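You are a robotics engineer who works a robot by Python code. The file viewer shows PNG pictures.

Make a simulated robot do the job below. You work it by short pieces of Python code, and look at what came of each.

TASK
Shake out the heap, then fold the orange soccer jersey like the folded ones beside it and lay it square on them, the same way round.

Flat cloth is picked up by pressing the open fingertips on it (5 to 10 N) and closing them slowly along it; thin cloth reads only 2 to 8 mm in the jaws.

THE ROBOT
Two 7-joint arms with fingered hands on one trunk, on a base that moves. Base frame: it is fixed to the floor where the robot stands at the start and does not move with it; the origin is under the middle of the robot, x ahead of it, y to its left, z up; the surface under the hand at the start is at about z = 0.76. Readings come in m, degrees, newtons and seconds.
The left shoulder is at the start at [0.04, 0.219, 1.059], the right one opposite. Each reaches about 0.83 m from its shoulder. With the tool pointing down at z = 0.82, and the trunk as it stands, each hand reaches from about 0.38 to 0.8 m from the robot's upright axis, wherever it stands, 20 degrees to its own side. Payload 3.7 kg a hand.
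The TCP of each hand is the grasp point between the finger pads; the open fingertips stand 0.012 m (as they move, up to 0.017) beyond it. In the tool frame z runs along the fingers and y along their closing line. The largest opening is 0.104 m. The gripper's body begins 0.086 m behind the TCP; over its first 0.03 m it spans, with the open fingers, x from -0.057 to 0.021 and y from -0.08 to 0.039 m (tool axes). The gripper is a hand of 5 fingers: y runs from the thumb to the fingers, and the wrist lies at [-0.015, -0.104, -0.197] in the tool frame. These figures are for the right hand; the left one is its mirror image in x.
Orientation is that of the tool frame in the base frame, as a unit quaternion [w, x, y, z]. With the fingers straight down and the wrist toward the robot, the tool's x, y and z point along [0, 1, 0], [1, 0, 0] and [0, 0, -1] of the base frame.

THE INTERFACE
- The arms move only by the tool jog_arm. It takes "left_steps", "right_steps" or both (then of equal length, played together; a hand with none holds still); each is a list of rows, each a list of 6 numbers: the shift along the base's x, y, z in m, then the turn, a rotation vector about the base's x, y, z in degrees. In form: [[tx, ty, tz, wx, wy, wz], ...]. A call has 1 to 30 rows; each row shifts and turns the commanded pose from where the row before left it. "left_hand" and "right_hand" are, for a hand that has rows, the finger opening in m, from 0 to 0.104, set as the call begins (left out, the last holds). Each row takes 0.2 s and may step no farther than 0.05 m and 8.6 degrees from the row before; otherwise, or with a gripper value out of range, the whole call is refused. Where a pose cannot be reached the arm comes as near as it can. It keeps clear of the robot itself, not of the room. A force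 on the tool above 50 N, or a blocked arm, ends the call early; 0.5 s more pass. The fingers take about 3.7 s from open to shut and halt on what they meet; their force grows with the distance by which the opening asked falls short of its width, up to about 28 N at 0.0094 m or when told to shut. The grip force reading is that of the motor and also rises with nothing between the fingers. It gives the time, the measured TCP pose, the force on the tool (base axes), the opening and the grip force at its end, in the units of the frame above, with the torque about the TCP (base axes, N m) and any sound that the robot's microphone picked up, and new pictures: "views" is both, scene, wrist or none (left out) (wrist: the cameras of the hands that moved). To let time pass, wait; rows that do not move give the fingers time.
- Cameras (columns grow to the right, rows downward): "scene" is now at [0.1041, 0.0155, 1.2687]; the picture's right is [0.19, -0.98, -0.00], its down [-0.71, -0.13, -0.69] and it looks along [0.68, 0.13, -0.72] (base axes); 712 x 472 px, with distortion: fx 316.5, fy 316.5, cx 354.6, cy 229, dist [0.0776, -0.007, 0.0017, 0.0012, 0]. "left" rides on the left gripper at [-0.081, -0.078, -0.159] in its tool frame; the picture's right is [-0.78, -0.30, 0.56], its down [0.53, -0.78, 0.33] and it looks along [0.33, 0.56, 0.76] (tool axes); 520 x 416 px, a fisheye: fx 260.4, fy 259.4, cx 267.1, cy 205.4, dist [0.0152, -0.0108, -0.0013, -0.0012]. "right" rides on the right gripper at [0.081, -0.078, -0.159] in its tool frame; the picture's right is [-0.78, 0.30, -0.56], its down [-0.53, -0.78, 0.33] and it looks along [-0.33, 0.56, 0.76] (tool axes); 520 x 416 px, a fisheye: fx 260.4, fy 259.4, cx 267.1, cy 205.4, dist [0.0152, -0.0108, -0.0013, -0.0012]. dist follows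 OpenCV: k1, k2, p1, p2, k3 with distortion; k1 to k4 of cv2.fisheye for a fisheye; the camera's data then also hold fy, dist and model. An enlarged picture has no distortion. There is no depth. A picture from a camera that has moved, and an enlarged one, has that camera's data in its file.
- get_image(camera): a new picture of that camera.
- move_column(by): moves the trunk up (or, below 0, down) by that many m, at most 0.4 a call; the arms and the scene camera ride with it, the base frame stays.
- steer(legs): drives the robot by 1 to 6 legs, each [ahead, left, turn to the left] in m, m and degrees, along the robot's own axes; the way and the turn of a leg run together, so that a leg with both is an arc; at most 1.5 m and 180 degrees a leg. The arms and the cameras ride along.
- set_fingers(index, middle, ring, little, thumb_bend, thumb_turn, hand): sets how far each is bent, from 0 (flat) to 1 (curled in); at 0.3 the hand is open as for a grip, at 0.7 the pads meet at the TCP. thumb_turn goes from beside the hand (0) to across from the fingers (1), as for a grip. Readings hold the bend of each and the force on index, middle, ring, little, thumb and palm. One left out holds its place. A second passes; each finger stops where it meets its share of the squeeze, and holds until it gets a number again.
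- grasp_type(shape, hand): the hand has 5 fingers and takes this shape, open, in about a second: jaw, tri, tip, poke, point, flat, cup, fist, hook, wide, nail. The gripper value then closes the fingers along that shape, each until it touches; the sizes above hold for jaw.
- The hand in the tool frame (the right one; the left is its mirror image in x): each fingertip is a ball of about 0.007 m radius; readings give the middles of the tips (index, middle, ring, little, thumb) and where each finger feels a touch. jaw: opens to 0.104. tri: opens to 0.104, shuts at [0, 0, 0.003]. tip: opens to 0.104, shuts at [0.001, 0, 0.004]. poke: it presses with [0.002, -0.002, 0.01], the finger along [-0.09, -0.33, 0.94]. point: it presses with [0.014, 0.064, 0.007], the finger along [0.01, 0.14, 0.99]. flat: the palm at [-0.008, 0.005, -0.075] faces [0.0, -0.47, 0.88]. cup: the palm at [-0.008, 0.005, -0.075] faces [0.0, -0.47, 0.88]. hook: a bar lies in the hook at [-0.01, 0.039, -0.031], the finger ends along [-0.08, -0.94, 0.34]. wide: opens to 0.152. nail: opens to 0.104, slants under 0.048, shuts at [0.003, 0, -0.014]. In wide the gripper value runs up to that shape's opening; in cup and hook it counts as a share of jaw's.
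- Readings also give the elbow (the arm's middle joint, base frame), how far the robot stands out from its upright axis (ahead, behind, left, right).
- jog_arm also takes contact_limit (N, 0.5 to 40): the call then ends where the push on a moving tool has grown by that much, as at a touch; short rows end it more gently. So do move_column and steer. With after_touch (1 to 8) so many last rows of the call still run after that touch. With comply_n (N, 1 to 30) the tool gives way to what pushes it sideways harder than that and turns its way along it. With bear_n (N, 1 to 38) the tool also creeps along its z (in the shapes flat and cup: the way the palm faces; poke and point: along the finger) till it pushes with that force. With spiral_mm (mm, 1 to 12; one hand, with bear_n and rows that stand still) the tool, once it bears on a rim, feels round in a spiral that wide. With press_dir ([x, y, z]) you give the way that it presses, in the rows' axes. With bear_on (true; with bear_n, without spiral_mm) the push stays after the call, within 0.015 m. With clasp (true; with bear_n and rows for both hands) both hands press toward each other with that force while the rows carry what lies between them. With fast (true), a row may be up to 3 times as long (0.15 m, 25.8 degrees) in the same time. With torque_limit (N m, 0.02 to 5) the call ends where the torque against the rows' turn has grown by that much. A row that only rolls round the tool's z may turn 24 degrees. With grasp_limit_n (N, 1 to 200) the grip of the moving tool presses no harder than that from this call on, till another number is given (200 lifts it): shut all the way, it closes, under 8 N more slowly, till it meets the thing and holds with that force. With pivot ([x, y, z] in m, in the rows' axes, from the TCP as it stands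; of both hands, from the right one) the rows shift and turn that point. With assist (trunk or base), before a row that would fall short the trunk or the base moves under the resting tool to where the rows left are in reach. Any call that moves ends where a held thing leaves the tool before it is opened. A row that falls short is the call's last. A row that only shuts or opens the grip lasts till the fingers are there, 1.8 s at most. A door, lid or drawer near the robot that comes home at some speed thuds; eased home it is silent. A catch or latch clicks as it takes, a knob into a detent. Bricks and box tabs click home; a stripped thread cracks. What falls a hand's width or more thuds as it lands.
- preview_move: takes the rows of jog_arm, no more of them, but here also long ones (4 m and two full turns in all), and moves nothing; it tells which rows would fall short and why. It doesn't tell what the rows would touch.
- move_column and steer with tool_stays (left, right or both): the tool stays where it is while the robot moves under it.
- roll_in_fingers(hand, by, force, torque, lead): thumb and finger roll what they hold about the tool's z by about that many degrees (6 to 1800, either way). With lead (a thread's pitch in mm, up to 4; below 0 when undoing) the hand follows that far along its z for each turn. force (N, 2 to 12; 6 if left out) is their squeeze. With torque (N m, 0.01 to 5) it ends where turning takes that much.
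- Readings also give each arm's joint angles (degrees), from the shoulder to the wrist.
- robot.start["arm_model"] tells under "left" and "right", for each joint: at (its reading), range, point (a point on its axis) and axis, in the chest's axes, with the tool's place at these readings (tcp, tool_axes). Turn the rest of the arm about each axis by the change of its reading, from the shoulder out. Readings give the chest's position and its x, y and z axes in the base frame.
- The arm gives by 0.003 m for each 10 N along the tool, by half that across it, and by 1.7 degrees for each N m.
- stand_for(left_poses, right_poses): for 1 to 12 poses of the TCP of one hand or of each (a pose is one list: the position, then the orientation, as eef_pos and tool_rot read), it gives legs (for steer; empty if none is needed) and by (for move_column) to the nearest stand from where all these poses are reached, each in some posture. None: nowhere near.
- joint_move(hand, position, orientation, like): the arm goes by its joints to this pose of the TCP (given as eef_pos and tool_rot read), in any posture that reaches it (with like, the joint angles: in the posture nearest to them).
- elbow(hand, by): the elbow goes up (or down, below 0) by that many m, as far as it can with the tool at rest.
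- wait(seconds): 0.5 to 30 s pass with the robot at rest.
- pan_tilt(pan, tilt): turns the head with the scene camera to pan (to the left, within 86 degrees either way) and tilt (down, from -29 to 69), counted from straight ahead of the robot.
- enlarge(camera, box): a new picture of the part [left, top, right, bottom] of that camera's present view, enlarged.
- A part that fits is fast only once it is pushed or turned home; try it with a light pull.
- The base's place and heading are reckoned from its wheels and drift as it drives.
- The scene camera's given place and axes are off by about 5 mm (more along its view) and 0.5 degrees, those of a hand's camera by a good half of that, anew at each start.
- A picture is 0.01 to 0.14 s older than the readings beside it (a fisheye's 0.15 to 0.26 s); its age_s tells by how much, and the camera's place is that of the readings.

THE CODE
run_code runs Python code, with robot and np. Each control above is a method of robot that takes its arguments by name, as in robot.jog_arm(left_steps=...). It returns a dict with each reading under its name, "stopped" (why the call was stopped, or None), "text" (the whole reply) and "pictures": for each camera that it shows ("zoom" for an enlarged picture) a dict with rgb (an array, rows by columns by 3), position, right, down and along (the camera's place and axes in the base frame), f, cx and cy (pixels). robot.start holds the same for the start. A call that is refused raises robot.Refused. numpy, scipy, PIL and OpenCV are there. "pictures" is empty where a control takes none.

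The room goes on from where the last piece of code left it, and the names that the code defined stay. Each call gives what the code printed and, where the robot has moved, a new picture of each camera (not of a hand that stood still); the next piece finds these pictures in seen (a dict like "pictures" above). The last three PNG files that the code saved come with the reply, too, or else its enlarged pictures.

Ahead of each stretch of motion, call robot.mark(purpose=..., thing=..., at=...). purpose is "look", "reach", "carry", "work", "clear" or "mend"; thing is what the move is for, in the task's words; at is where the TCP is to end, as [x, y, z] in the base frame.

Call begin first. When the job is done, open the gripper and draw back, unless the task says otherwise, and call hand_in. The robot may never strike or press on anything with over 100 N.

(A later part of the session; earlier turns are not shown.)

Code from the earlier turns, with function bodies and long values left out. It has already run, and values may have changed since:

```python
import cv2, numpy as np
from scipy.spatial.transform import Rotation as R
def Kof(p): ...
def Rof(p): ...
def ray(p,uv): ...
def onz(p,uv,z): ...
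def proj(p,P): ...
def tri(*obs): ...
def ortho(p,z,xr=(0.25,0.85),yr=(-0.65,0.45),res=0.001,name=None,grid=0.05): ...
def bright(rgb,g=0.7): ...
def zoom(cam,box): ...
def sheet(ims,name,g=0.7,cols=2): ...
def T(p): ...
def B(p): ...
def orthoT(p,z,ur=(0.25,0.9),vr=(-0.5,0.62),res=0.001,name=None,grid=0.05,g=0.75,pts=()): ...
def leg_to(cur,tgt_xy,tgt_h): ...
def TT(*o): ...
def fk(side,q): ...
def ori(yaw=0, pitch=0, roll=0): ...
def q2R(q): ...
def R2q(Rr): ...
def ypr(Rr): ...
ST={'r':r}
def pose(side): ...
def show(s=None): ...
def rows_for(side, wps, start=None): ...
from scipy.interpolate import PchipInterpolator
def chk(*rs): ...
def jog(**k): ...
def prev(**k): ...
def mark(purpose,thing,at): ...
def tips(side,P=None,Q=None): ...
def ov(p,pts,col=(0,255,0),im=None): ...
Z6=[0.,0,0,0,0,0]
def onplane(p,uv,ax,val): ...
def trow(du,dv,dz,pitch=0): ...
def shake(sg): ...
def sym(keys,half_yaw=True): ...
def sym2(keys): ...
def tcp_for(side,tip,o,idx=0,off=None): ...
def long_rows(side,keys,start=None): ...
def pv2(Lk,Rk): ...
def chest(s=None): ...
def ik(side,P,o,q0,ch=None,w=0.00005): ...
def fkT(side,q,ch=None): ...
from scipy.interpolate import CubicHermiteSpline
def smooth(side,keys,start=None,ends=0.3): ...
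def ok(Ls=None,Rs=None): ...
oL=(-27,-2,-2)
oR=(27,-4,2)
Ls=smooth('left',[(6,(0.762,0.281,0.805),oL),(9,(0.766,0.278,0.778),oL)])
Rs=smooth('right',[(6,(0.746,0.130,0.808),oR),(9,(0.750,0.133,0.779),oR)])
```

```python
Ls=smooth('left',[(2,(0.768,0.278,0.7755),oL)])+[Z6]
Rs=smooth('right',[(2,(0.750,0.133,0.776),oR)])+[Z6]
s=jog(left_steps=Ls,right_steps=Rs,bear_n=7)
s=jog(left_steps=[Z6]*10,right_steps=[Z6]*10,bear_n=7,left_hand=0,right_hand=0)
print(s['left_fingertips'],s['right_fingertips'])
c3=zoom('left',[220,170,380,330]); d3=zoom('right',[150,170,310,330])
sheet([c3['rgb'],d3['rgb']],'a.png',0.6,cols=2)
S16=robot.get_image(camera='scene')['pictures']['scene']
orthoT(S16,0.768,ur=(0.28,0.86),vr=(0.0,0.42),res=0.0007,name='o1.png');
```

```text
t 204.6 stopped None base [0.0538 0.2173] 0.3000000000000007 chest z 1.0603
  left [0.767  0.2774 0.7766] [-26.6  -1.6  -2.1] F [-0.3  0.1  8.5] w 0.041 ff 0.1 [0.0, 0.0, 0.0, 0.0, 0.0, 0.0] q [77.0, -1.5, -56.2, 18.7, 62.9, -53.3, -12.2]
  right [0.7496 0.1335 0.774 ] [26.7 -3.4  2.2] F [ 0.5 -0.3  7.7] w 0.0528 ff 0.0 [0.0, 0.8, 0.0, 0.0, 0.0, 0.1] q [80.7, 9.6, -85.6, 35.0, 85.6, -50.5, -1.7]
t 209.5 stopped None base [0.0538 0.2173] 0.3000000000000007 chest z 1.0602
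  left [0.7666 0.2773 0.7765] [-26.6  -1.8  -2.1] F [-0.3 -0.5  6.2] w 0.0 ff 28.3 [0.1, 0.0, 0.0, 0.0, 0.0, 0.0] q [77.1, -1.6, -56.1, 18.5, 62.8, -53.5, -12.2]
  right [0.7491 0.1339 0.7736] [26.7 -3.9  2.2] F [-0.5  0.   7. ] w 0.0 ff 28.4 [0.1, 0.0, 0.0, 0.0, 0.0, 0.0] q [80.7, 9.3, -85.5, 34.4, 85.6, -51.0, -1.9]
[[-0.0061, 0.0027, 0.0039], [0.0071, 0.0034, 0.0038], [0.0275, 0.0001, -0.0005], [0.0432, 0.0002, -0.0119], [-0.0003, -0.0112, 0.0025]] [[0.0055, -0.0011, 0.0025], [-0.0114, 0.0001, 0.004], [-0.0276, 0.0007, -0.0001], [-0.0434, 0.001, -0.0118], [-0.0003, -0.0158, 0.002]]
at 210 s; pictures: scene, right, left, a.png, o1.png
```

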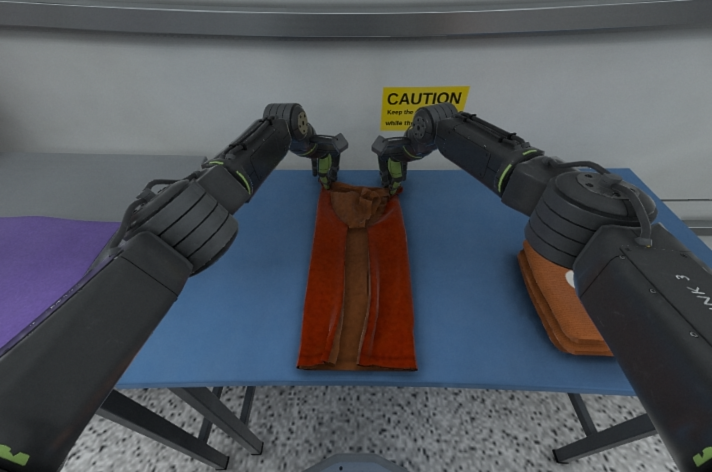

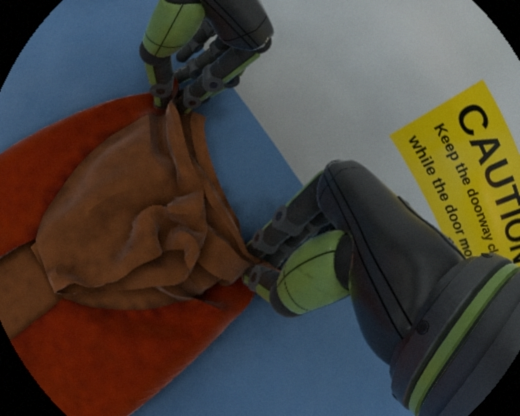

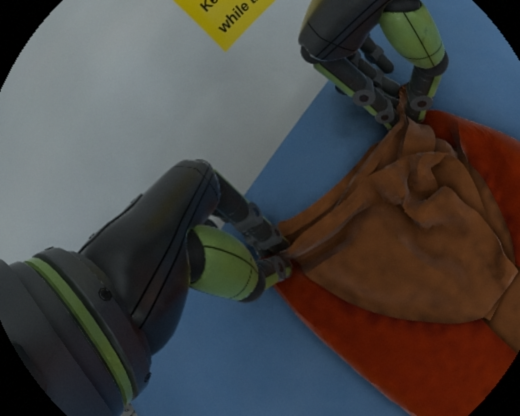

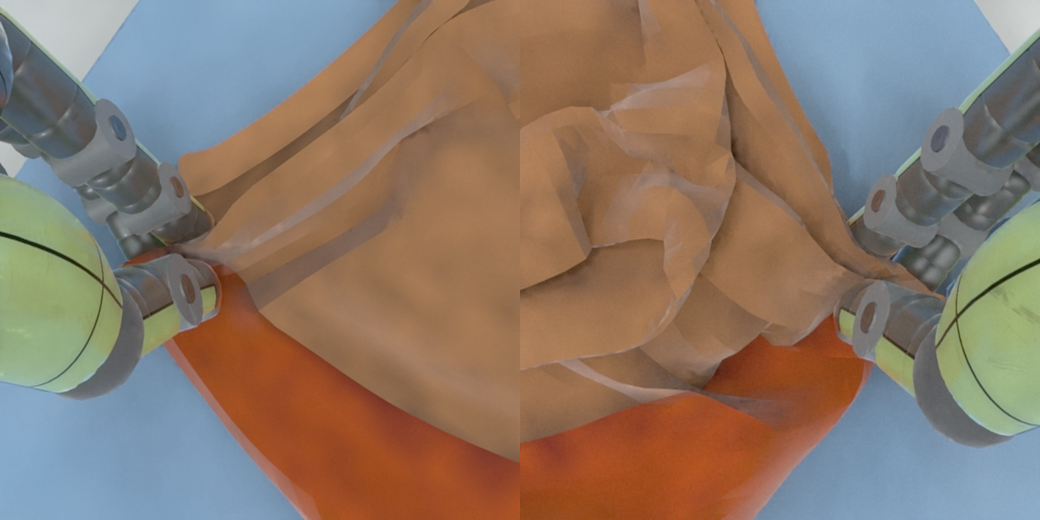

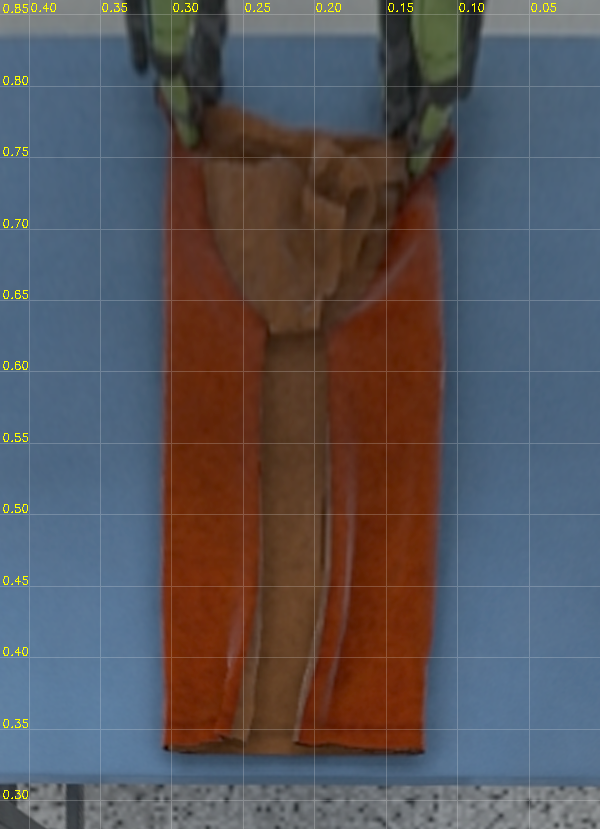

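```python
P=[(4,0.70,0.836,0.009,0.000),(8,0.62,0.915,0.006,0.002),(11,0.545,0.955,0.0,0.004),(14,0.47,0.932,-0.004,0.006),(18,0.40,0.865,-0.008,0.008),(23,0.364,0.799,-0.009,0.008)]
Ls=smooth('left',[(n,(u+d,0.2775+dv,z),(-27,-3 if n<14 else -6,-2)) for n,u,z,d,dv in P])
Rs=smooth('right',[(n,(u-d,0.1335+dv,z),(27,-4 if n<14 else -6,2)) for n,u,z,d,dv in P])
if ok(Ls,Rs):
    mark('work','fold the orange soccer jersey in half',(0.355,0.285,0.799))
    s=jog(left_steps=Ls,right_steps=Rs)
    S17=robot.get_image(camera='scene')['pictures']['scene']
    orthoT(S17,0.775,ur=(0.26,0.66),vr=(0.0,0.42),res=0.0006,name='o1.png');
```

```text
rows 23 max step 0.032 1.4
rows 23 max step 0.0288 1.0
t 215.3 stopped None base [0.0538 0.2173] 0.3000000000000007 chest z 1.0621
  left [0.3557 0.2856 0.7941] [-27.1  -6.4  -2.4] F [-0.1 -0.8  1.6] w 0.0 ff 28.2 [0.0, 0.0, 0.0, 0.0, 0.1, 0.0] q [51.4, 38.9, -68.3, 143.7, 40.7, -95.2, 62.5]
  right [0.3732 0.1406 0.7945] [27.  -5.9  2. ] F [0.2 0.9 0.8] w 0.0 ff 28.2 [0.0, 0.0, 0.1, 0.0, 0.0, 0.0] q [83.7, 43.8, -99.8, 141.6, 46.1, -74.8, 78.0]
at 215 s; pictures: scene, right, left, o1.png
```

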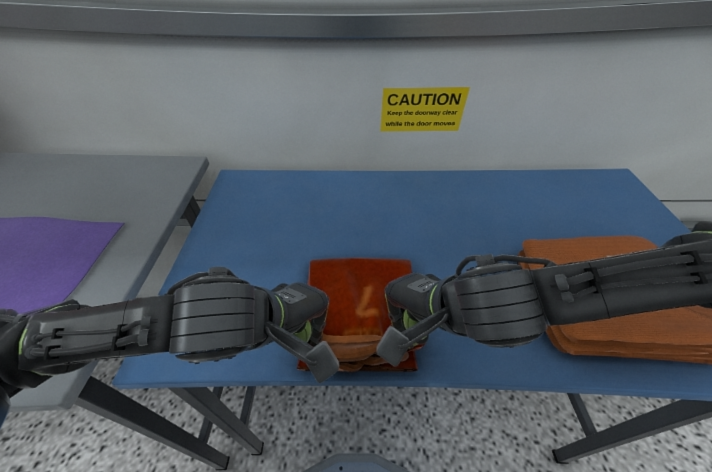

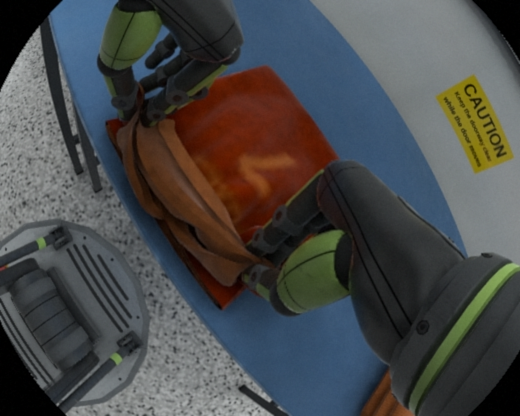

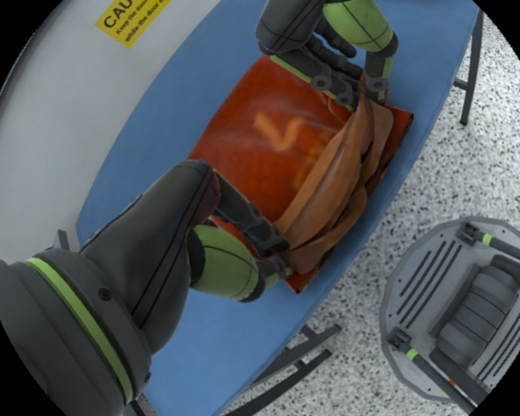

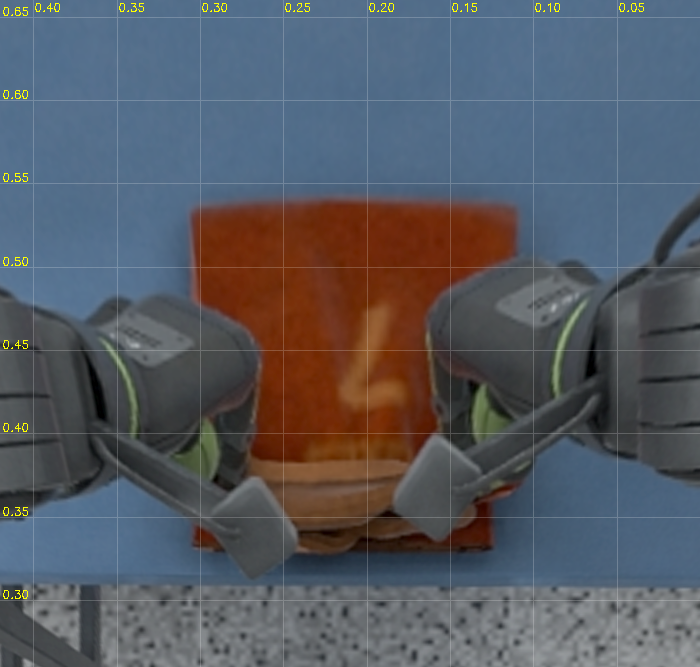

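```python
c3=zoom('left',[250,50,440,310]); d3=zoom('right',[90,70,290,330]); a3=zoom('scene',[285,310,435,390])
sheet([c3['rgb'],d3['rgb'],a3['rgb']],'a.png',0.6,cols=2)
print('fold far-left',TT((S17,(310,261)),(seen['right'],(267,66))),'far-right',TT((S17,(410,260)),(seen['left'],(264,54))))
print('hem L',TT((S17,(297,369)),(seen['left'],(298,293)),(seen['right'],(107,121))),'hem R',TT((S17,(417,370)),(seen['right'],(222,310)),(seen['left'],(413,114))))
```

```text
fold far-left (array([0.537 , 0.308 , 0.7665]), [0.002, 0.002]) far-right (array([0.5343, 0.1062, 0.7714]), [0.0045, 0.0045])
hem L (array([0.3332, 0.306 , 0.7599]), [0.0032, 0.0025, 0.0009]) hem R (array([0.3299, 0.122 , 0.766 ]), [0.0039, 0.0029, 0.0029])
at 215 s; pictures: a.png
```

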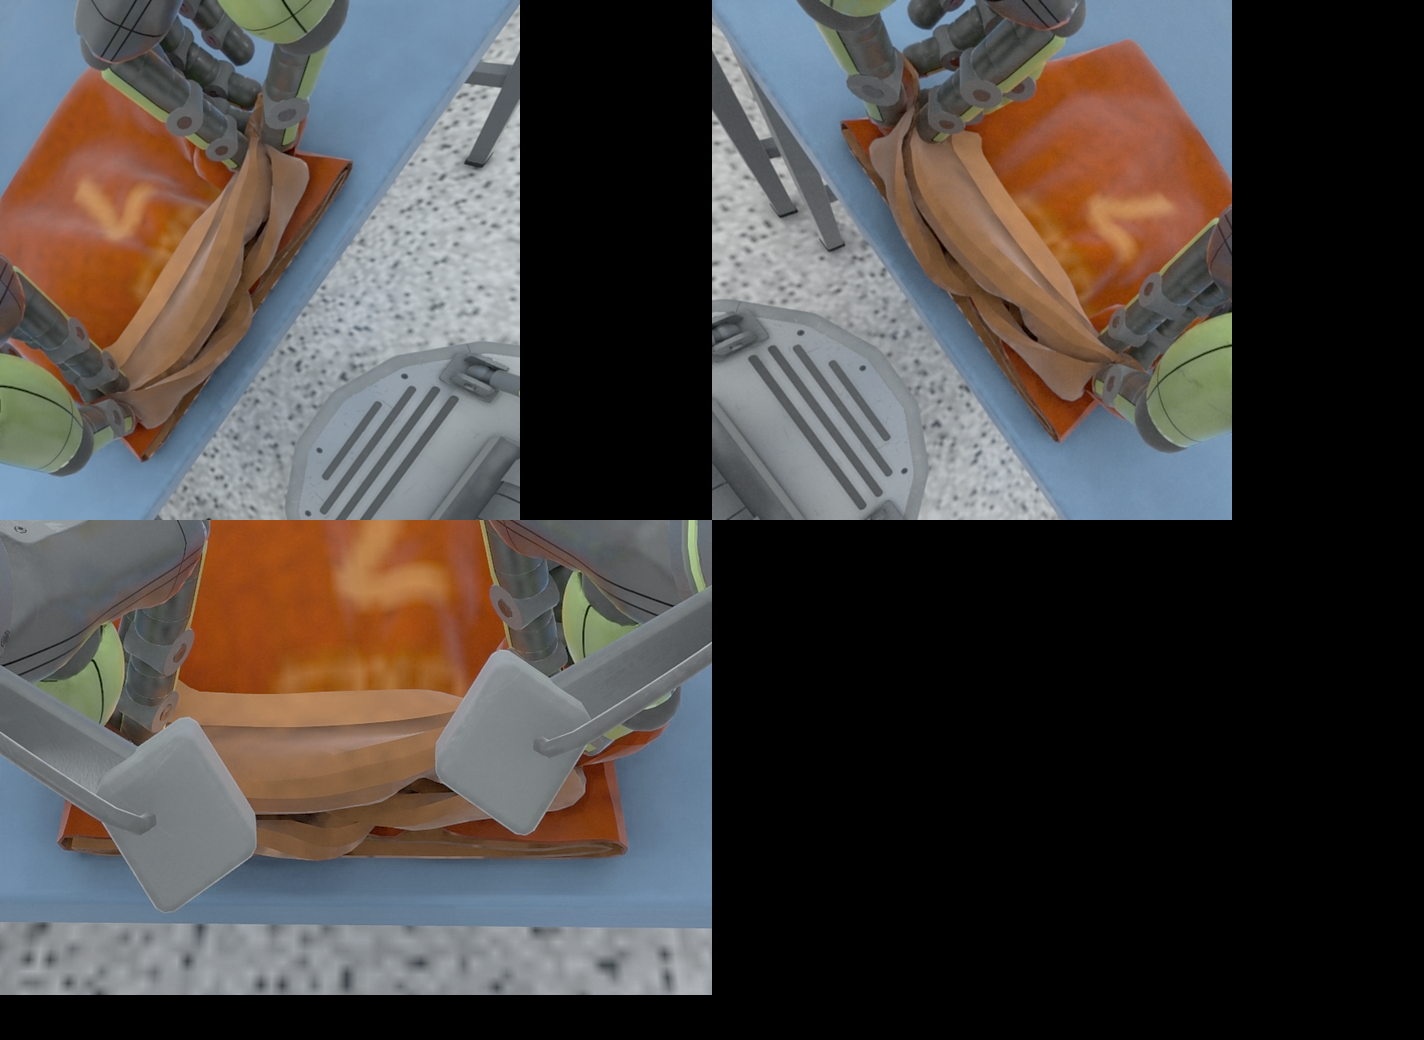

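```python
Ls=smooth('left',[(5,(0.355,0.288,0.80),(-27,-7,-2)),(8,(0.362,0.29,0.825),(-29,-9,-2)),(12,(0.40,0.285,0.83),(-32,-14,-2))])
Rs=smooth('right',[(5,(0.370,0.138,0.80),(27,-7,2)),(8,(0.375,0.136,0.825),(29,-9,2)),(12,(0.40,0.14,0.83),(32,-14,2))])
if ok(Ls,Rs):
    mark('clear','shoulders of the orange soccer jersey',(0.40,0.285,0.83))
    s=jog(left_steps=Ls,right_steps=Rs,left_hand=0.034,right_hand=0.034)
    c3=zoom('left',[250,90,440,350]); d3=zoom('right',[90,90,290,350]); a3=zoom('scene',[285,300,435,390])
    sheet([c3['rgb'],d3['rgb'],a3['rgb']],'a.png',0.6,cols=2)
```

```text
rows 12 max step 0.0117 1.7
rows 12 max step 0.0113 1.7
t 218.8 stopped None base [0.0538 0.2173] 0.3000000000000007 chest z 1.0615
  left [0.4016 0.2843 0.8279] [-31.8 -13.8  -1.8] F [-0.3  0.2  0.6] w 0.0353 ff 0.1 [0.0, 0.0, 0.1, 0.1, 0.0, 0.1] q [61.2, 34.9, -62.9, 130.4, 59.2, -96.7, 51.7]
  right [0.4006 0.1399 0.8305] [ 32.2 -14.1   2. ] F [-0.  -0.5  0.3] w 0.0343 ff 0.1 [0.0, 0.0, 0.0, 0.0, 0.0, 0.1] q [91.0, 41.9, -94.4, 131.1, 69.0, -73.3, 61.4]
at 219 s; pictures: scene, right, left, a.png
```

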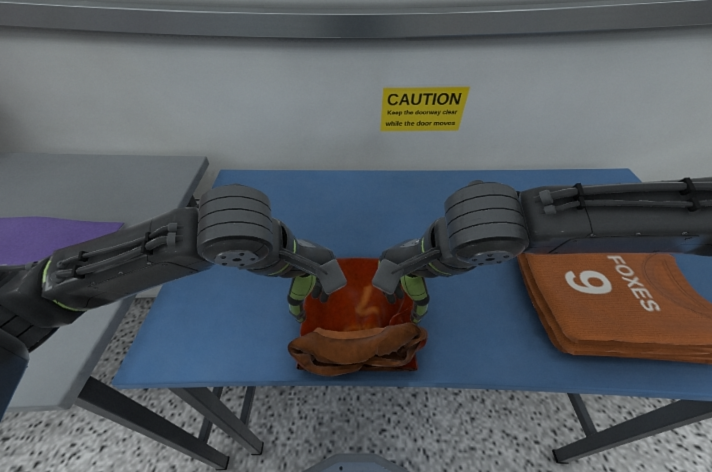

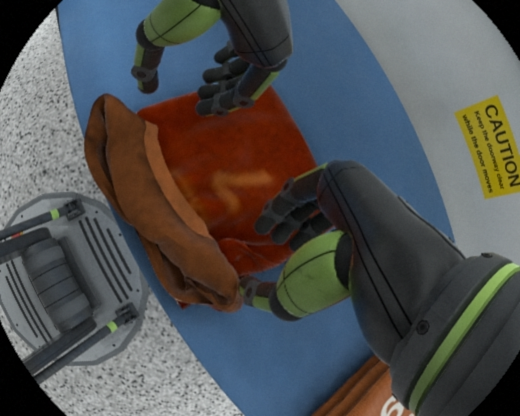

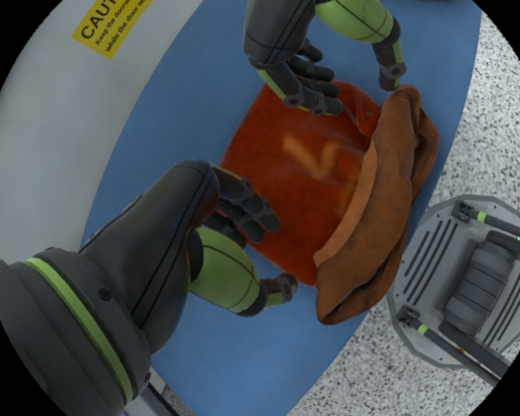

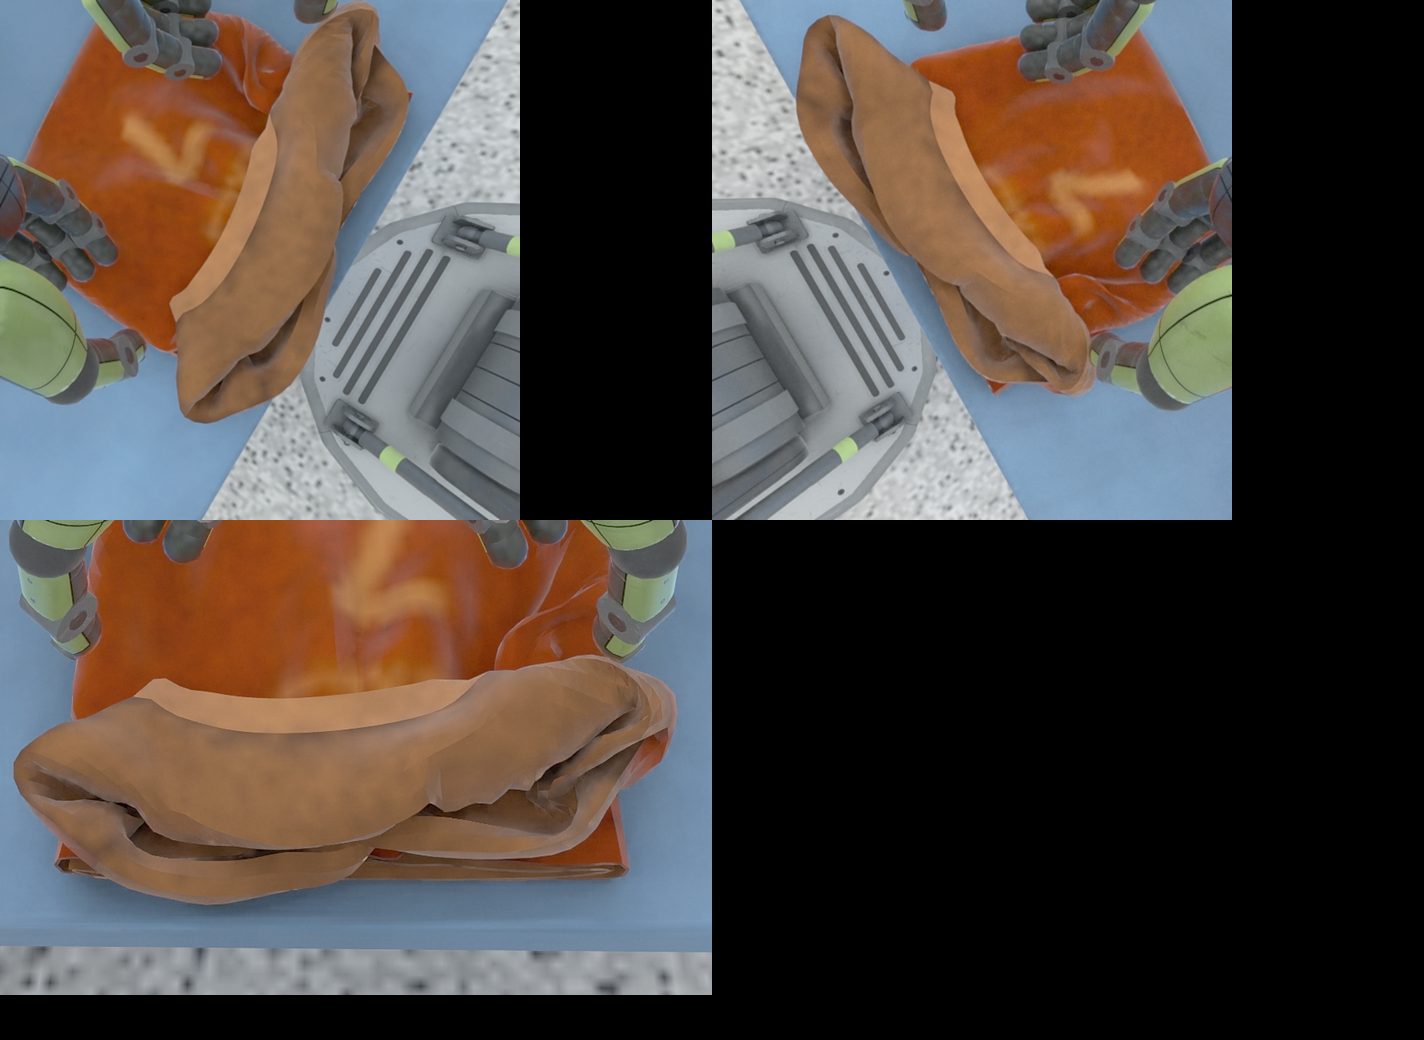

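```python
print('collar tip L',TT((c3,(170,301)),(d3,(242,93)),(a3,(160,160))),TT((c3,(170,301)),(d3,(242,93))))
print('collar seam L',TT((c3,(176,320)),(d3,(218,84))))
print('7 foot',TT((c3,(128,120)),(d3,(424,180))),'7 corner',TT((c3,(178,178)),(d3,(344,187))))
print('corner L',TT((c3,(193,420)),(d3,(115,16)),(a3,(15,250))))
print('corner R',TT((c3,(365,5)),(d3,(378,385)),(a3,(675,195))))
print('band R end',TT((c3,(273,130)),(d3,(328,268)),(a3,(478,160))))
print('sleeve L',TT((c3,(297,375)),(a3,(210,383))))
print(tips('left'),tips('right'))
```

```text
collar tip L (array([0.3803, 0.273 , 0.8   ]), [0.0021, 0.0028, 0.0028]) (array([0.3831, 0.2775, 0.7824]), [0.0, 0.0])
collar seam L (array([0.3739, 0.2841, 0.7859]), [0.0006, 0.0006])
7 foot (array([0.466 , 0.1904, 0.7758]), [0.0004, 0.0004]) 7 corner (array([0.4201, 0.21  , 0.7602]), [0.0014, 0.0014])
corner L (array([0.3431, 0.3116, 0.8167]), [0.0022, 0.0025, 0.0032])
corner R (array([0.3666, 0.1082, 0.8076]), [0.0041, 0.0027, 0.0016])
band R end (array([0.3751, 0.1727, 0.8083]), [0.005, 0.002, 0.0048])
sleeve L (array([0.3129, 0.2622, 0.8075]), [0.0096, 0.0096])
[[0.4179 0.2672 0.818 ]
 [0.4271 0.2815 0.8183]
 [0.4355 0.2941 0.8211]
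 [0.4482 0.3051 0.8321]
 [0.3802 0.2971 0.8313]] [[0.4166 0.1568 0.8214]
 [0.4252 0.1435 0.8202]
 [0.4349 0.13   0.8234]
 [0.4478 0.1196 0.835 ]
 [0.38   0.1264 0.8342]]
at 219 s; pictures: none, as the robot has not moved
```

```python
c0,A0=chest()
for ub in (-0.22,-0.30):
  for dz in (0,-0.15):
    ch=(c0+B([ub-0.054,0,dz]),A0)
    for sd,sg in (('left',1),('right',-1)):
        q=np.array(ST['r'][sd+'_joint angles']); out=[]
        for P,o in [((0.40,0.21+sg*0.072,0.80),(-sg*32,-8,0)),((0.29,0.21+sg*0.08,0.80),(-sg*30,0,0)),((0.24,0.21+sg*0.09,0.80),(-sg*20,45,0)),((0.30,0.21+sg*0.072,0.765),(-sg*15,85,0))]:
            q,e=ik(sd,P,o,q,ch); out.append((q.round(),round(e,4)))
        print(ub,dz,sd,out[0],out[-1],'elbow',fkT(sd,q,ch)[2][3])
```

```text
-0.22 0 left (array([ 71.,  17., -63.,  64.,  59., -71.,   9.]), np.float64(0.0001)) (array([ -2.,  -5., -11.,  82., -10.,  41.,   6.]), np.float64(0.0002)) elbow [-0.1748  0.4069  0.7457]
-0.22 0 right (array([ 84.,  22., -89.,  65.,  79., -58.,  14.]), np.float64(0.0002)) (array([ 42.,  31., -98.,  83., -90., -82., 137.]), np.float64(0.0001)) elbow [ 0.0054 -0.1462  0.8496]
-0.22 -0.15 left (array([ 85.,  14., -58.,  62.,  65., -86.,   9.]), np.float64(0.0002)) (array([ 39.,  38., -76., 111., -82., -62., 115.]), np.float64(0.0002)) elbow [-0.0135  0.616   0.7122]
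-0.22 -0.15 right (array([ 97.,  21., -82.,  63.,  85., -73.,  11.]), np.float64(0.0002)) (array([ 54.,  42., -93., 111., -76., -74., 119.]), np.float64(0.0001)) elbow [ 0.0192 -0.1974  0.7624]
-0.3 0 left (array([ 82.,  -5., -57.,  11.,  65., -60., -20.]), np.float64(0.004)) (array([ 14.,  -2., -15.,  64.,   1.,  44.,   1.]), np.float64(0.0002)) elbow [-0.1682  0.4203  0.7591]
-0.3 0 right (array([ 84.,  -2., -78.,  13.,  86., -59., -20.]), np.float64(0.0025)) (array([ 13.,  -1., -13.,  65.,  -1.,  44.,   3.]), np.float64(0.0002)) elbow [-0.1706  0.0091  0.758 ]
-0.3 -0.15 left (array([ 96.,  -6., -56.,  10.,  67., -73., -19.]), np.float64(0.0074)) (array([  53.,  -10.,   53.,    2.,  116.,  -92., -172.]), np.float64(0.1156)) elbow [-0.0031  0.3958  0.7333]
-0.3 -0.15 right (array([ 98.,  -3., -76.,  10.,  88., -71., -19.]), np.float64(0.0057)) (array([ 51.,  35., -81.,  95., -79., -61., 127.]), np.float64(0.0002)) elbow [-0.0492 -0.1699  0.7461]
at 219 s; pictures: none, as the robot has not moved
```

```python
mark('reach','collar of the orange soccer jersey',(0.40,0.285,0.83))
s=robot.steer(legs=[[-0.27,0,0]],tool_stays='both'); ST['r']=s; show(s)
S18=s['pictures'].get('scene') or robot.get_image(camera='scene')['pictures']['scene']
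L18=robot.get_image(camera='left')['pictures']['left'];R18=robot.get_image(camera='right')['pictures']['right']
orthoT(L18,0.76,ur=(0.25,0.6),vr=(0.0,0.42),res=0.0007,name='o1.png');
orthoT(S18,0.76,ur=(0.25,0.88),vr=(-0.5,0.62),name='o2.png');
```

```text
t 224.8 stopped None base [-0.2156  0.2171] -0.1999999999999993 chest z 1.0601
  left [0.4043 0.2833 0.8275] [-32.3 -14.   -1.8] F [-0.4  0.4  0.7] w 0.0353 ff 0.0 [0.1, 0.1, 0.0, 0.0, 0.0, 0.1] q [75.0, 13.4, -60.6, 58.1, 62.5, -79.8, 6.3]
  right [0.4032 0.1394 0.8296] [ 32.2 -14.1   2. ] F [ 0.1 -0.2  0.2] w 0.0343 ff 0.1 [0.0, 0.1, 0.1, 0.0, 0.0, 0.0] q [89.0, 18.4, -90.8, 59.3, 87.7, -65.5, 10.0]
at 225 s; pictures: scene, o1.png, o2.png
```

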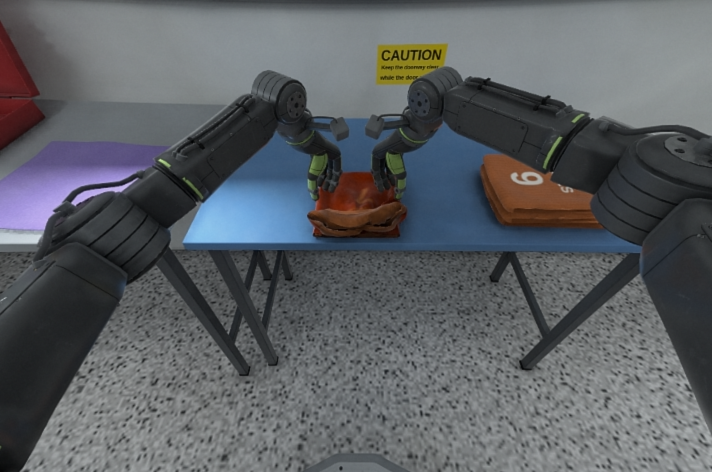

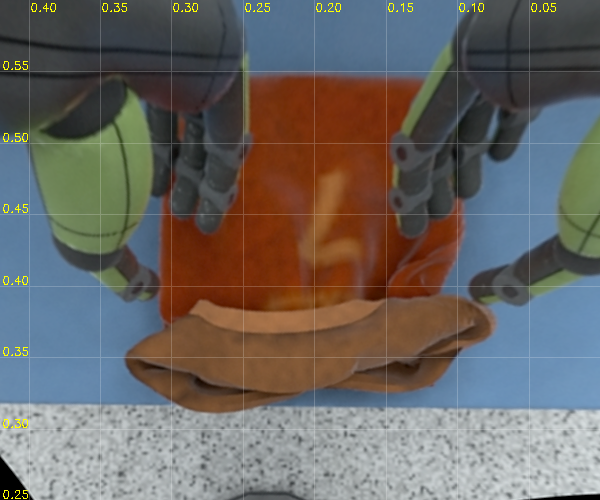

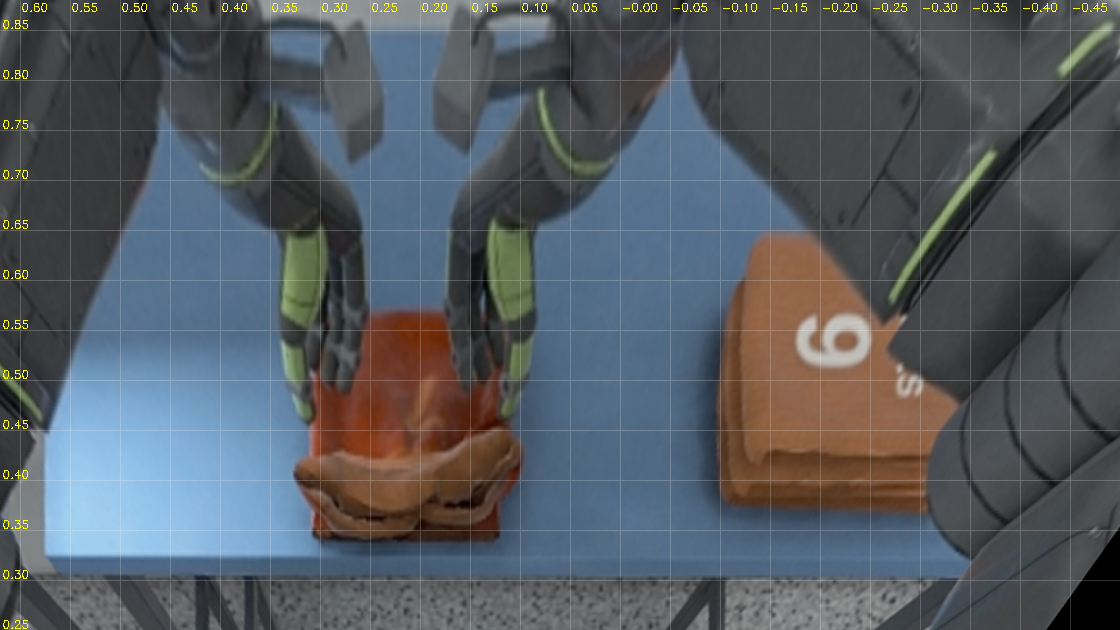

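```python
oL=(-32,-8,-2);oR=(32,-8,2)
def kL(n,u,v,z,o=None): o=o or oL; return (n,tcp_for('left',(u,v,z),o),o)
def kR(n,u,v,z,o=None): o=o or oR; return (n,tcp_for('right',(u,v,z),o),o)
Ls=smooth('left',[kL(3,0.412,0.263,0.789),kL(6,0.385,0.262,0.786),kL(15,0.295,0.262,0.785)])
Rs=smooth('right',[kR(3,0.418,0.152,0.792),kR(6,0.39,0.152,0.789),kR(15,0.295,0.154,0.786)])
if ok(Ls,Rs):
    mark('work','fold the orange soccer jersey: lay the collar flat',tcp_for('left',(0.295,0.262,0.785),oL))
    s=jog(left_steps=Ls,right_steps=Rs)
    c3=zoom('left',[230,0,450,300]); d3=zoom('right',[90,0,310,300]); a3=zoom('scene',[290,160,420,260])
    sheet([c3['rgb'],d3['rgb'],a3['rgb']],'a.png',0.6,cols=2)
```

```text
rows 15 max step 0.0135 2.6
rows 15 max step 0.0133 2.7
t 228.3 stopped None base [-0.2156  0.2171] -0.1999999999999993 chest z 1.0603
  left [0.2782 0.2798 0.793 ] [-32.   -7.8  -1.9] F [0.3 0.2 0.2] w 0.0353 ff 0.0 [0.1, 0.1, 0.0, 0.1, 0.1, 0.0] q [60.3, 30.4, -61.6, 102.4, 53.8, -80.0, 30.2]
  right [0.2769 0.1365 0.793 ] [32.1 -8.   1.8] F [ 0.7 -0.3  0. ] w 0.0346 ff 0.0 [0.0, 0.0, 0.0, 0.0, 0.0, 0.0] q [85.7, 37.5, -95.0, 103.3, 67.7, -59.2, 40.6]
at 228 s; pictures: scene, right, left, a.png
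```

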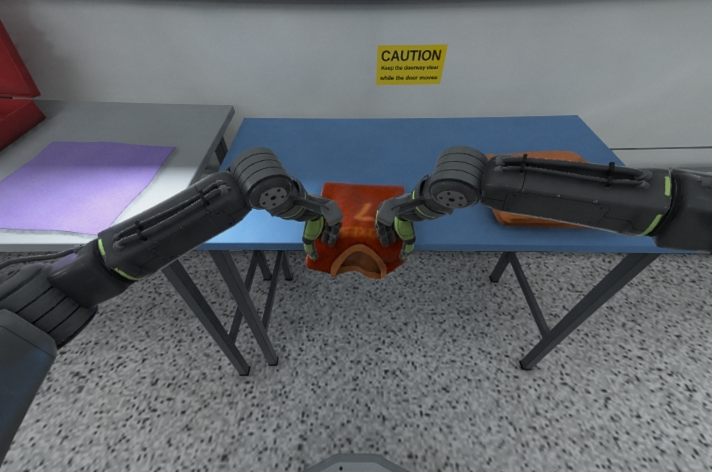

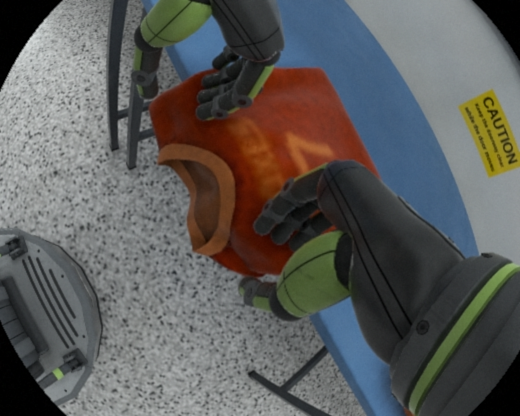

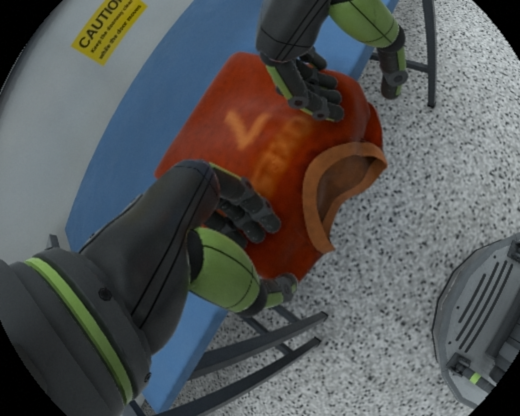

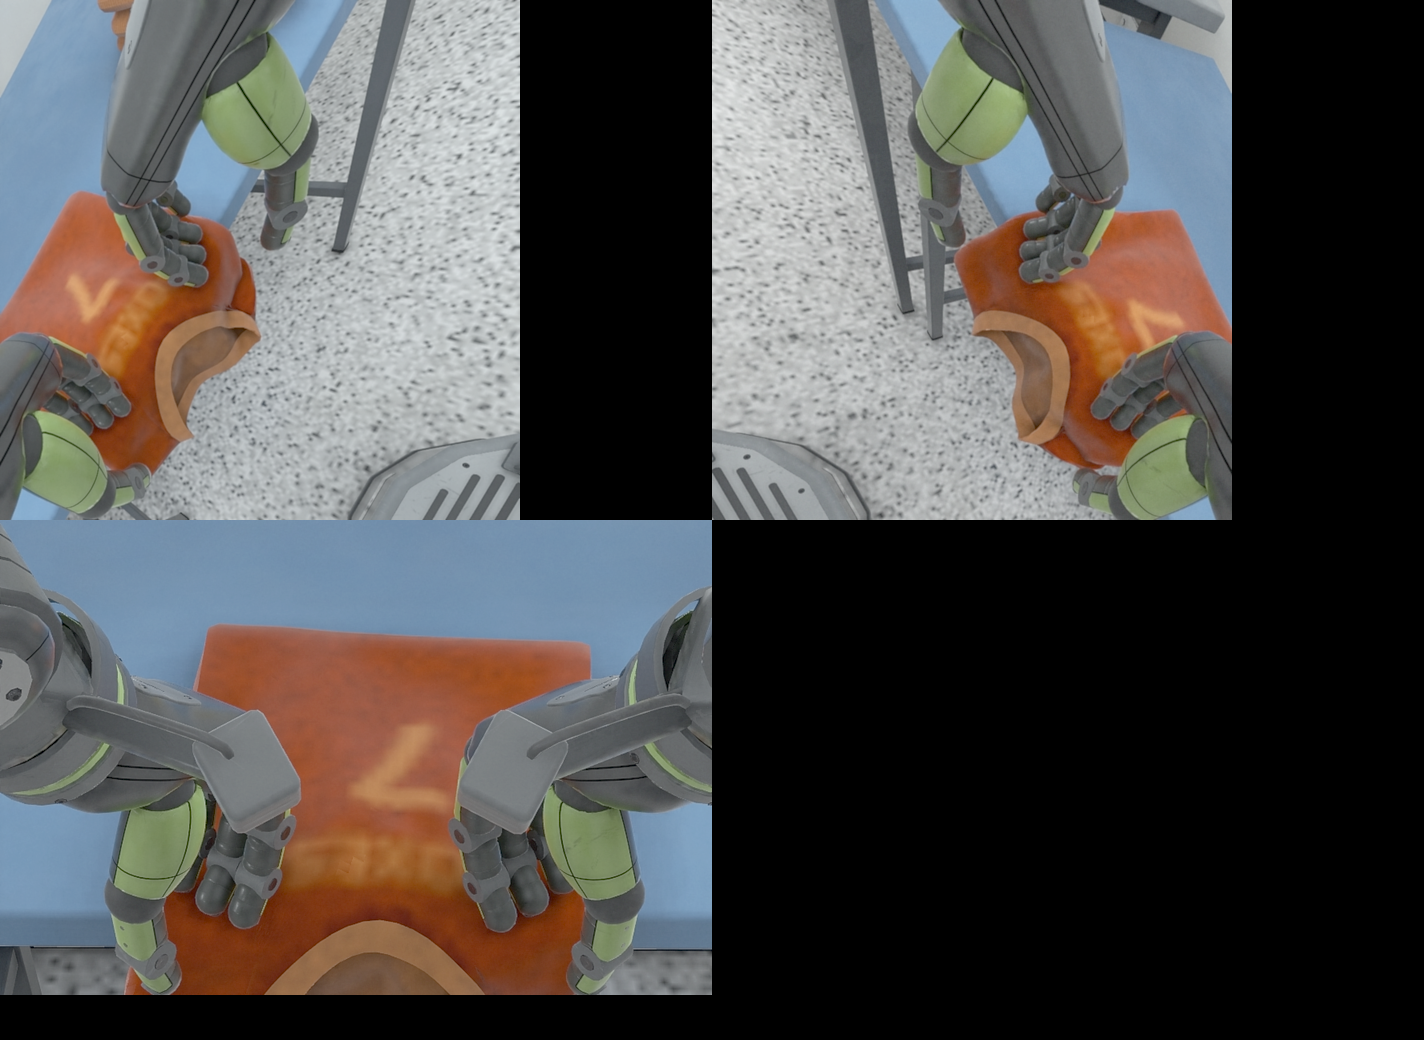

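```python
S19=robot.get_image(camera='scene')['pictures']['scene'];L19=robot.get_image(camera='left')['pictures']['left'];R19=robot.get_image(camera='right')['pictures']['right']
print('collar tip L',TT((c3,(191,438)),(d3,(262,331))))
print('collar tip R',TT((c3,(260,335)),(d3,(320,444))))
print('corner L',TT((d3,(245,258)),(S19,(307,267))))
print('neck front',TT((c3,(156,375)),(d3,(356,365))))
print('fold L',TT((d3,(463,211)),(a3,(212,106))),'fold R',TT((c3,(78,192)),(a3,(588,123))))
print(onplane(d3,(463,211),2,0.768),onplane(c3,(78,192),2,0.768))
print('7',TT((c3,(68,283)),(d3,(468,322))),TT((c3,(85,320)),(d3,(420,305))))
orthoT(L19,0.76,ur=(0.18,0.55),vr=(0.0,0.42),res=0.0007,name='o1.png');
orthoT(R19,0.76,ur=(0.18,0.55),vr=(0.0,0.42),res=0.0007,name='o2.png');
a3=zoom('scene',[295,215,415,295]); sheet([a3['rgb']],'a.png',0.6,cols=1)
```

```text
collar tip L (array([0.2646, 0.2613, 0.6993]), [0.0013, 0.0013])
collar tip R (array([0.2602, 0.1493, 0.6922]), [0.004, 0.004])
corner L (array([0.2758, 0.313 , 0.7335]), [0.0041, 0.0041])
neck front (array([0.3951, 0.2129, 0.5697]), [0.005, 0.005])
fold L (array([0.5027, 0.2926, 0.7742]), [0.003, 0.003]) fold R (array([0.4696, 0.099 , 0.7842]), [0.0078, 0.0078])
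[0.5077 0.2966 0.768 ] [0.4804 0.0882 0.768 ]
7 (array([0.4363, 0.1834, 0.7597]), [0.001, 0.001]) (array([0.3745, 0.2144, 0.7749]), [0.0003, 0.0003])
at 228 s; pictures: o1.png, o2.png, a.png
```

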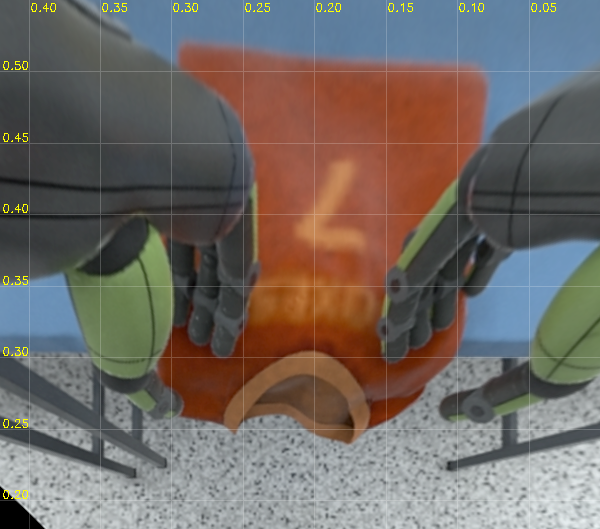

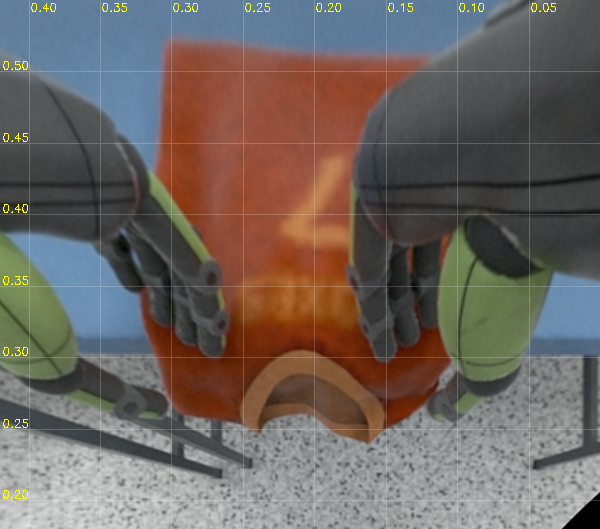

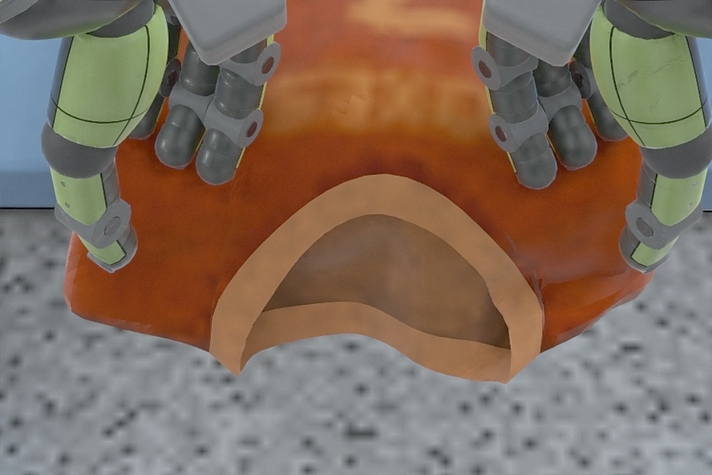

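```python
oR=(32,-8,2)
Rs=smooth('right',[kR(2,0.305,0.155,0.803),kR(5,0.355,0.16,0.803),kR(8,0.362,0.162,0.779)])
if ok(None,Rs):
    mark('mend','uneven half fold of the orange soccer jersey',tcp_for('right',(0.362,0.162,0.777),oR))
    s=jog(right_steps=Rs)
    s=jog(right_steps=[Z6]*2,bear_n=3)
    print(tips('right'))
Ls=smooth('left',[(3,(0.262,0.285,0.815),(-30,-2,-1)),(9,(0.195,0.295,0.80),(-20,42,0)),(17,(0.20,0.287,0.74),(-12,88,0))])
print(ok(Ls,None))
```

```text
rows 8 max step 0.0214 0.1
t 230.4 stopped None base [-0.2156  0.2171] -0.1999999999999993 chest z 1.0603
  left [0.278  0.2797 0.7925] [-32.   -7.9  -2. ] F [-0.1  0.2  0.3] w 0.0353 ff 0.0 [0.0, 0.0, 0.0, 0.0, 0.0, 0.0] q [60.2, 30.4, -61.6, 102.5, 53.7, -80.0, 30.3]
  right [0.3464 0.145  0.7859] [32.1 -7.8  2.3] F [ 0.2 -0.5  0.7] w 0.0346 ff 0.1 [0.0, 0.1, 0.0, 0.0, 0.0, 0.0] q [84.8, 29.6, -94.0, 84.3, 74.7, -55.6, 28.1]
t 231.3 stopped None base [-0.2156  0.2171] -0.1999999999999993 chest z 1.0603
  left [0.278  0.2797 0.7925] [-32.   -7.9  -2. ] F [-0.1  0.1  0.4] w 0.0353 ff 0.0 [0.0, 0.0, 0.1, 0.0, 0.1, 0.0] q [60.2, 30.4, -61.6, 102.4, 53.7, -80.0, 30.3]
  right [0.3461 0.145  0.7841] [32.1 -7.8  2.3] F [ 0.1 -0.1  1.2] w 0.0343 ff 0.1 [0.1, 0.0, 0.0, 0.0, 0.0, 0.0] q [84.6, 29.6, -94.1, 84.3, 74.5, -55.4, 28.2]
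[[0.3629 0.1623 0.7776]
 [0.3712 0.1489 0.7762]
 [0.3809 0.1353 0.7796]
 [0.3927 0.1242 0.7916]
 [0.3252 0.1313 0.7851]]
rows 17 max step 0.0155 9.0
True
at 231 s; pictures: scene, right
```

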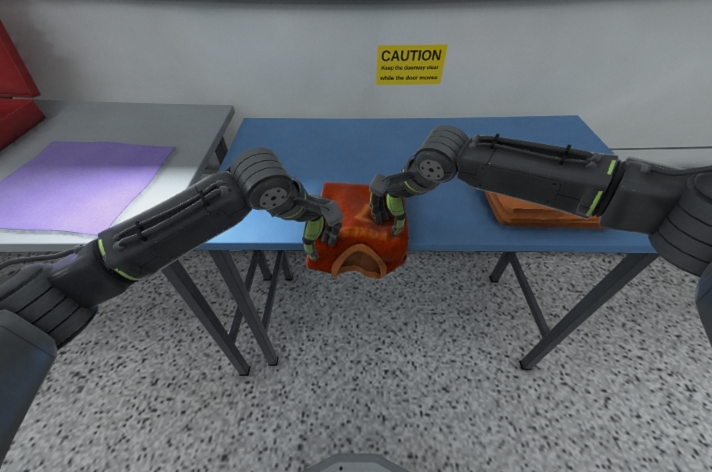

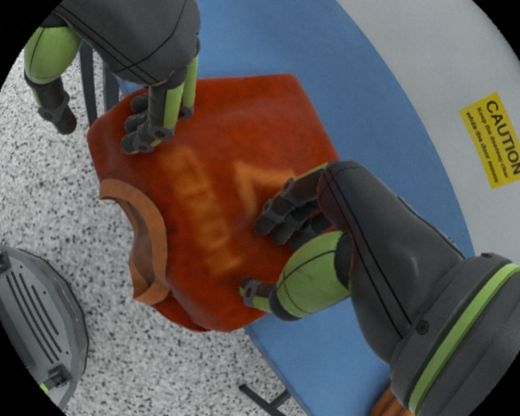

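```python
def smooth(side,keys,start=None,ends=0.3):
    p,Rr=start or pose(side)
    ts=[0]+[k[0] for k in keys]; Ps=[p]; Qs=[Rr]
    for k in keys:
        Ps.append(Ps[-1] if k[1] is None else np.array(k[1],float)); Qs.append(Qs[-1] if k[2] is None else ori(*k[2]))
    ref=Qs[len(Qs)//2]
    X=np.array([np.r_[P,(Q*ref.inv()).as_rotvec()] for P,Q in zip(Ps,Qs)])
    D=PchipInterpolator(ts,X).derivative()(ts)
    D[0]=ends*2*(X[1]-X[0])/(ts[1]-ts[0]); D[-1]=ends*2*(X[-1]-X[-2])/(ts[-1]-ts[-2])
    Y=CubicHermiteSpline(ts,X,D)(np.arange(ts[-1]+1)); rows=[]
    for i in range(1,len(Y)):
        w=(R.from_rotvec(Y[i,3:])*R.from_rotvec(Y[i-1,3:]).inv()).as_rotvec(degrees=True)
        rows.append([float(x) for x in np.r_[B(Y[i,:3]-Y[i-1,:3]),w]])
    return rows
Ls=smooth('left',[(3,(0.262,0.285,0.815),(-30,-2,-1)),(10,(0.195,0.295,0.80),(-20,42,0)),(19,(0.205,0.287,0.742),(-12,87,0))])
if ok(Ls,None):
    mark('mend','uneven half fold of the orange soccer jersey',(0.205,0.287,0.742))
    s=jog(left_steps=Ls,left_hand=0.08)
    print(s['left_elbow'],T(s['left_elbow']),tips('left'))
    c3=zoom('left',[230,90,500,360]); a3=zoom('scene',[280,200,420,300]); d3=zoom('right',[60,90,290,350])
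    sheet([c3['rgb'],d3['rgb'],a3['rgb']],'a.png',0.55,cols=2)
```

```text
rows 19 max step 0.0131 7.6
t 235.5 stopped None base [-0.2156  0.2171] -0.1999999999999993 chest z 1.0608
  left [0.2049 0.2868 0.7416] [-10.5  87.2  -1.4] F [-0.7 -0.7 -2. ] w 0.0797 ff 0.1 [0.0, 0.0, 0.0, 0.0, 0.0, 0.0] q [8.6, 28.3, -67.2, 89.4, -119.2, -73.4, 133.4]
  right [0.346  0.1451 0.7841] [32.1 -7.8  2.3] F [ 0.5 -0.2  1.1] w 0.0324 ff 0.0 [0.0, 0.0, 0.0, 0.0, 0.1, 0.0] q [84.5, 29.4, -94.1, 84.0, 74.6, -55.3, 27.9]
[0.0669, 0.5791, 0.778] [-0.1253  0.5693  0.778 ] [[0.2104 0.2801 0.7879]
 [0.2124 0.2963 0.788 ]
 [0.2128 0.3127 0.7896]
 [0.2009 0.3307 0.7894]
 [0.2047 0.2872 0.6927]]
at 236 s; pictures: scene, left, a.png
```

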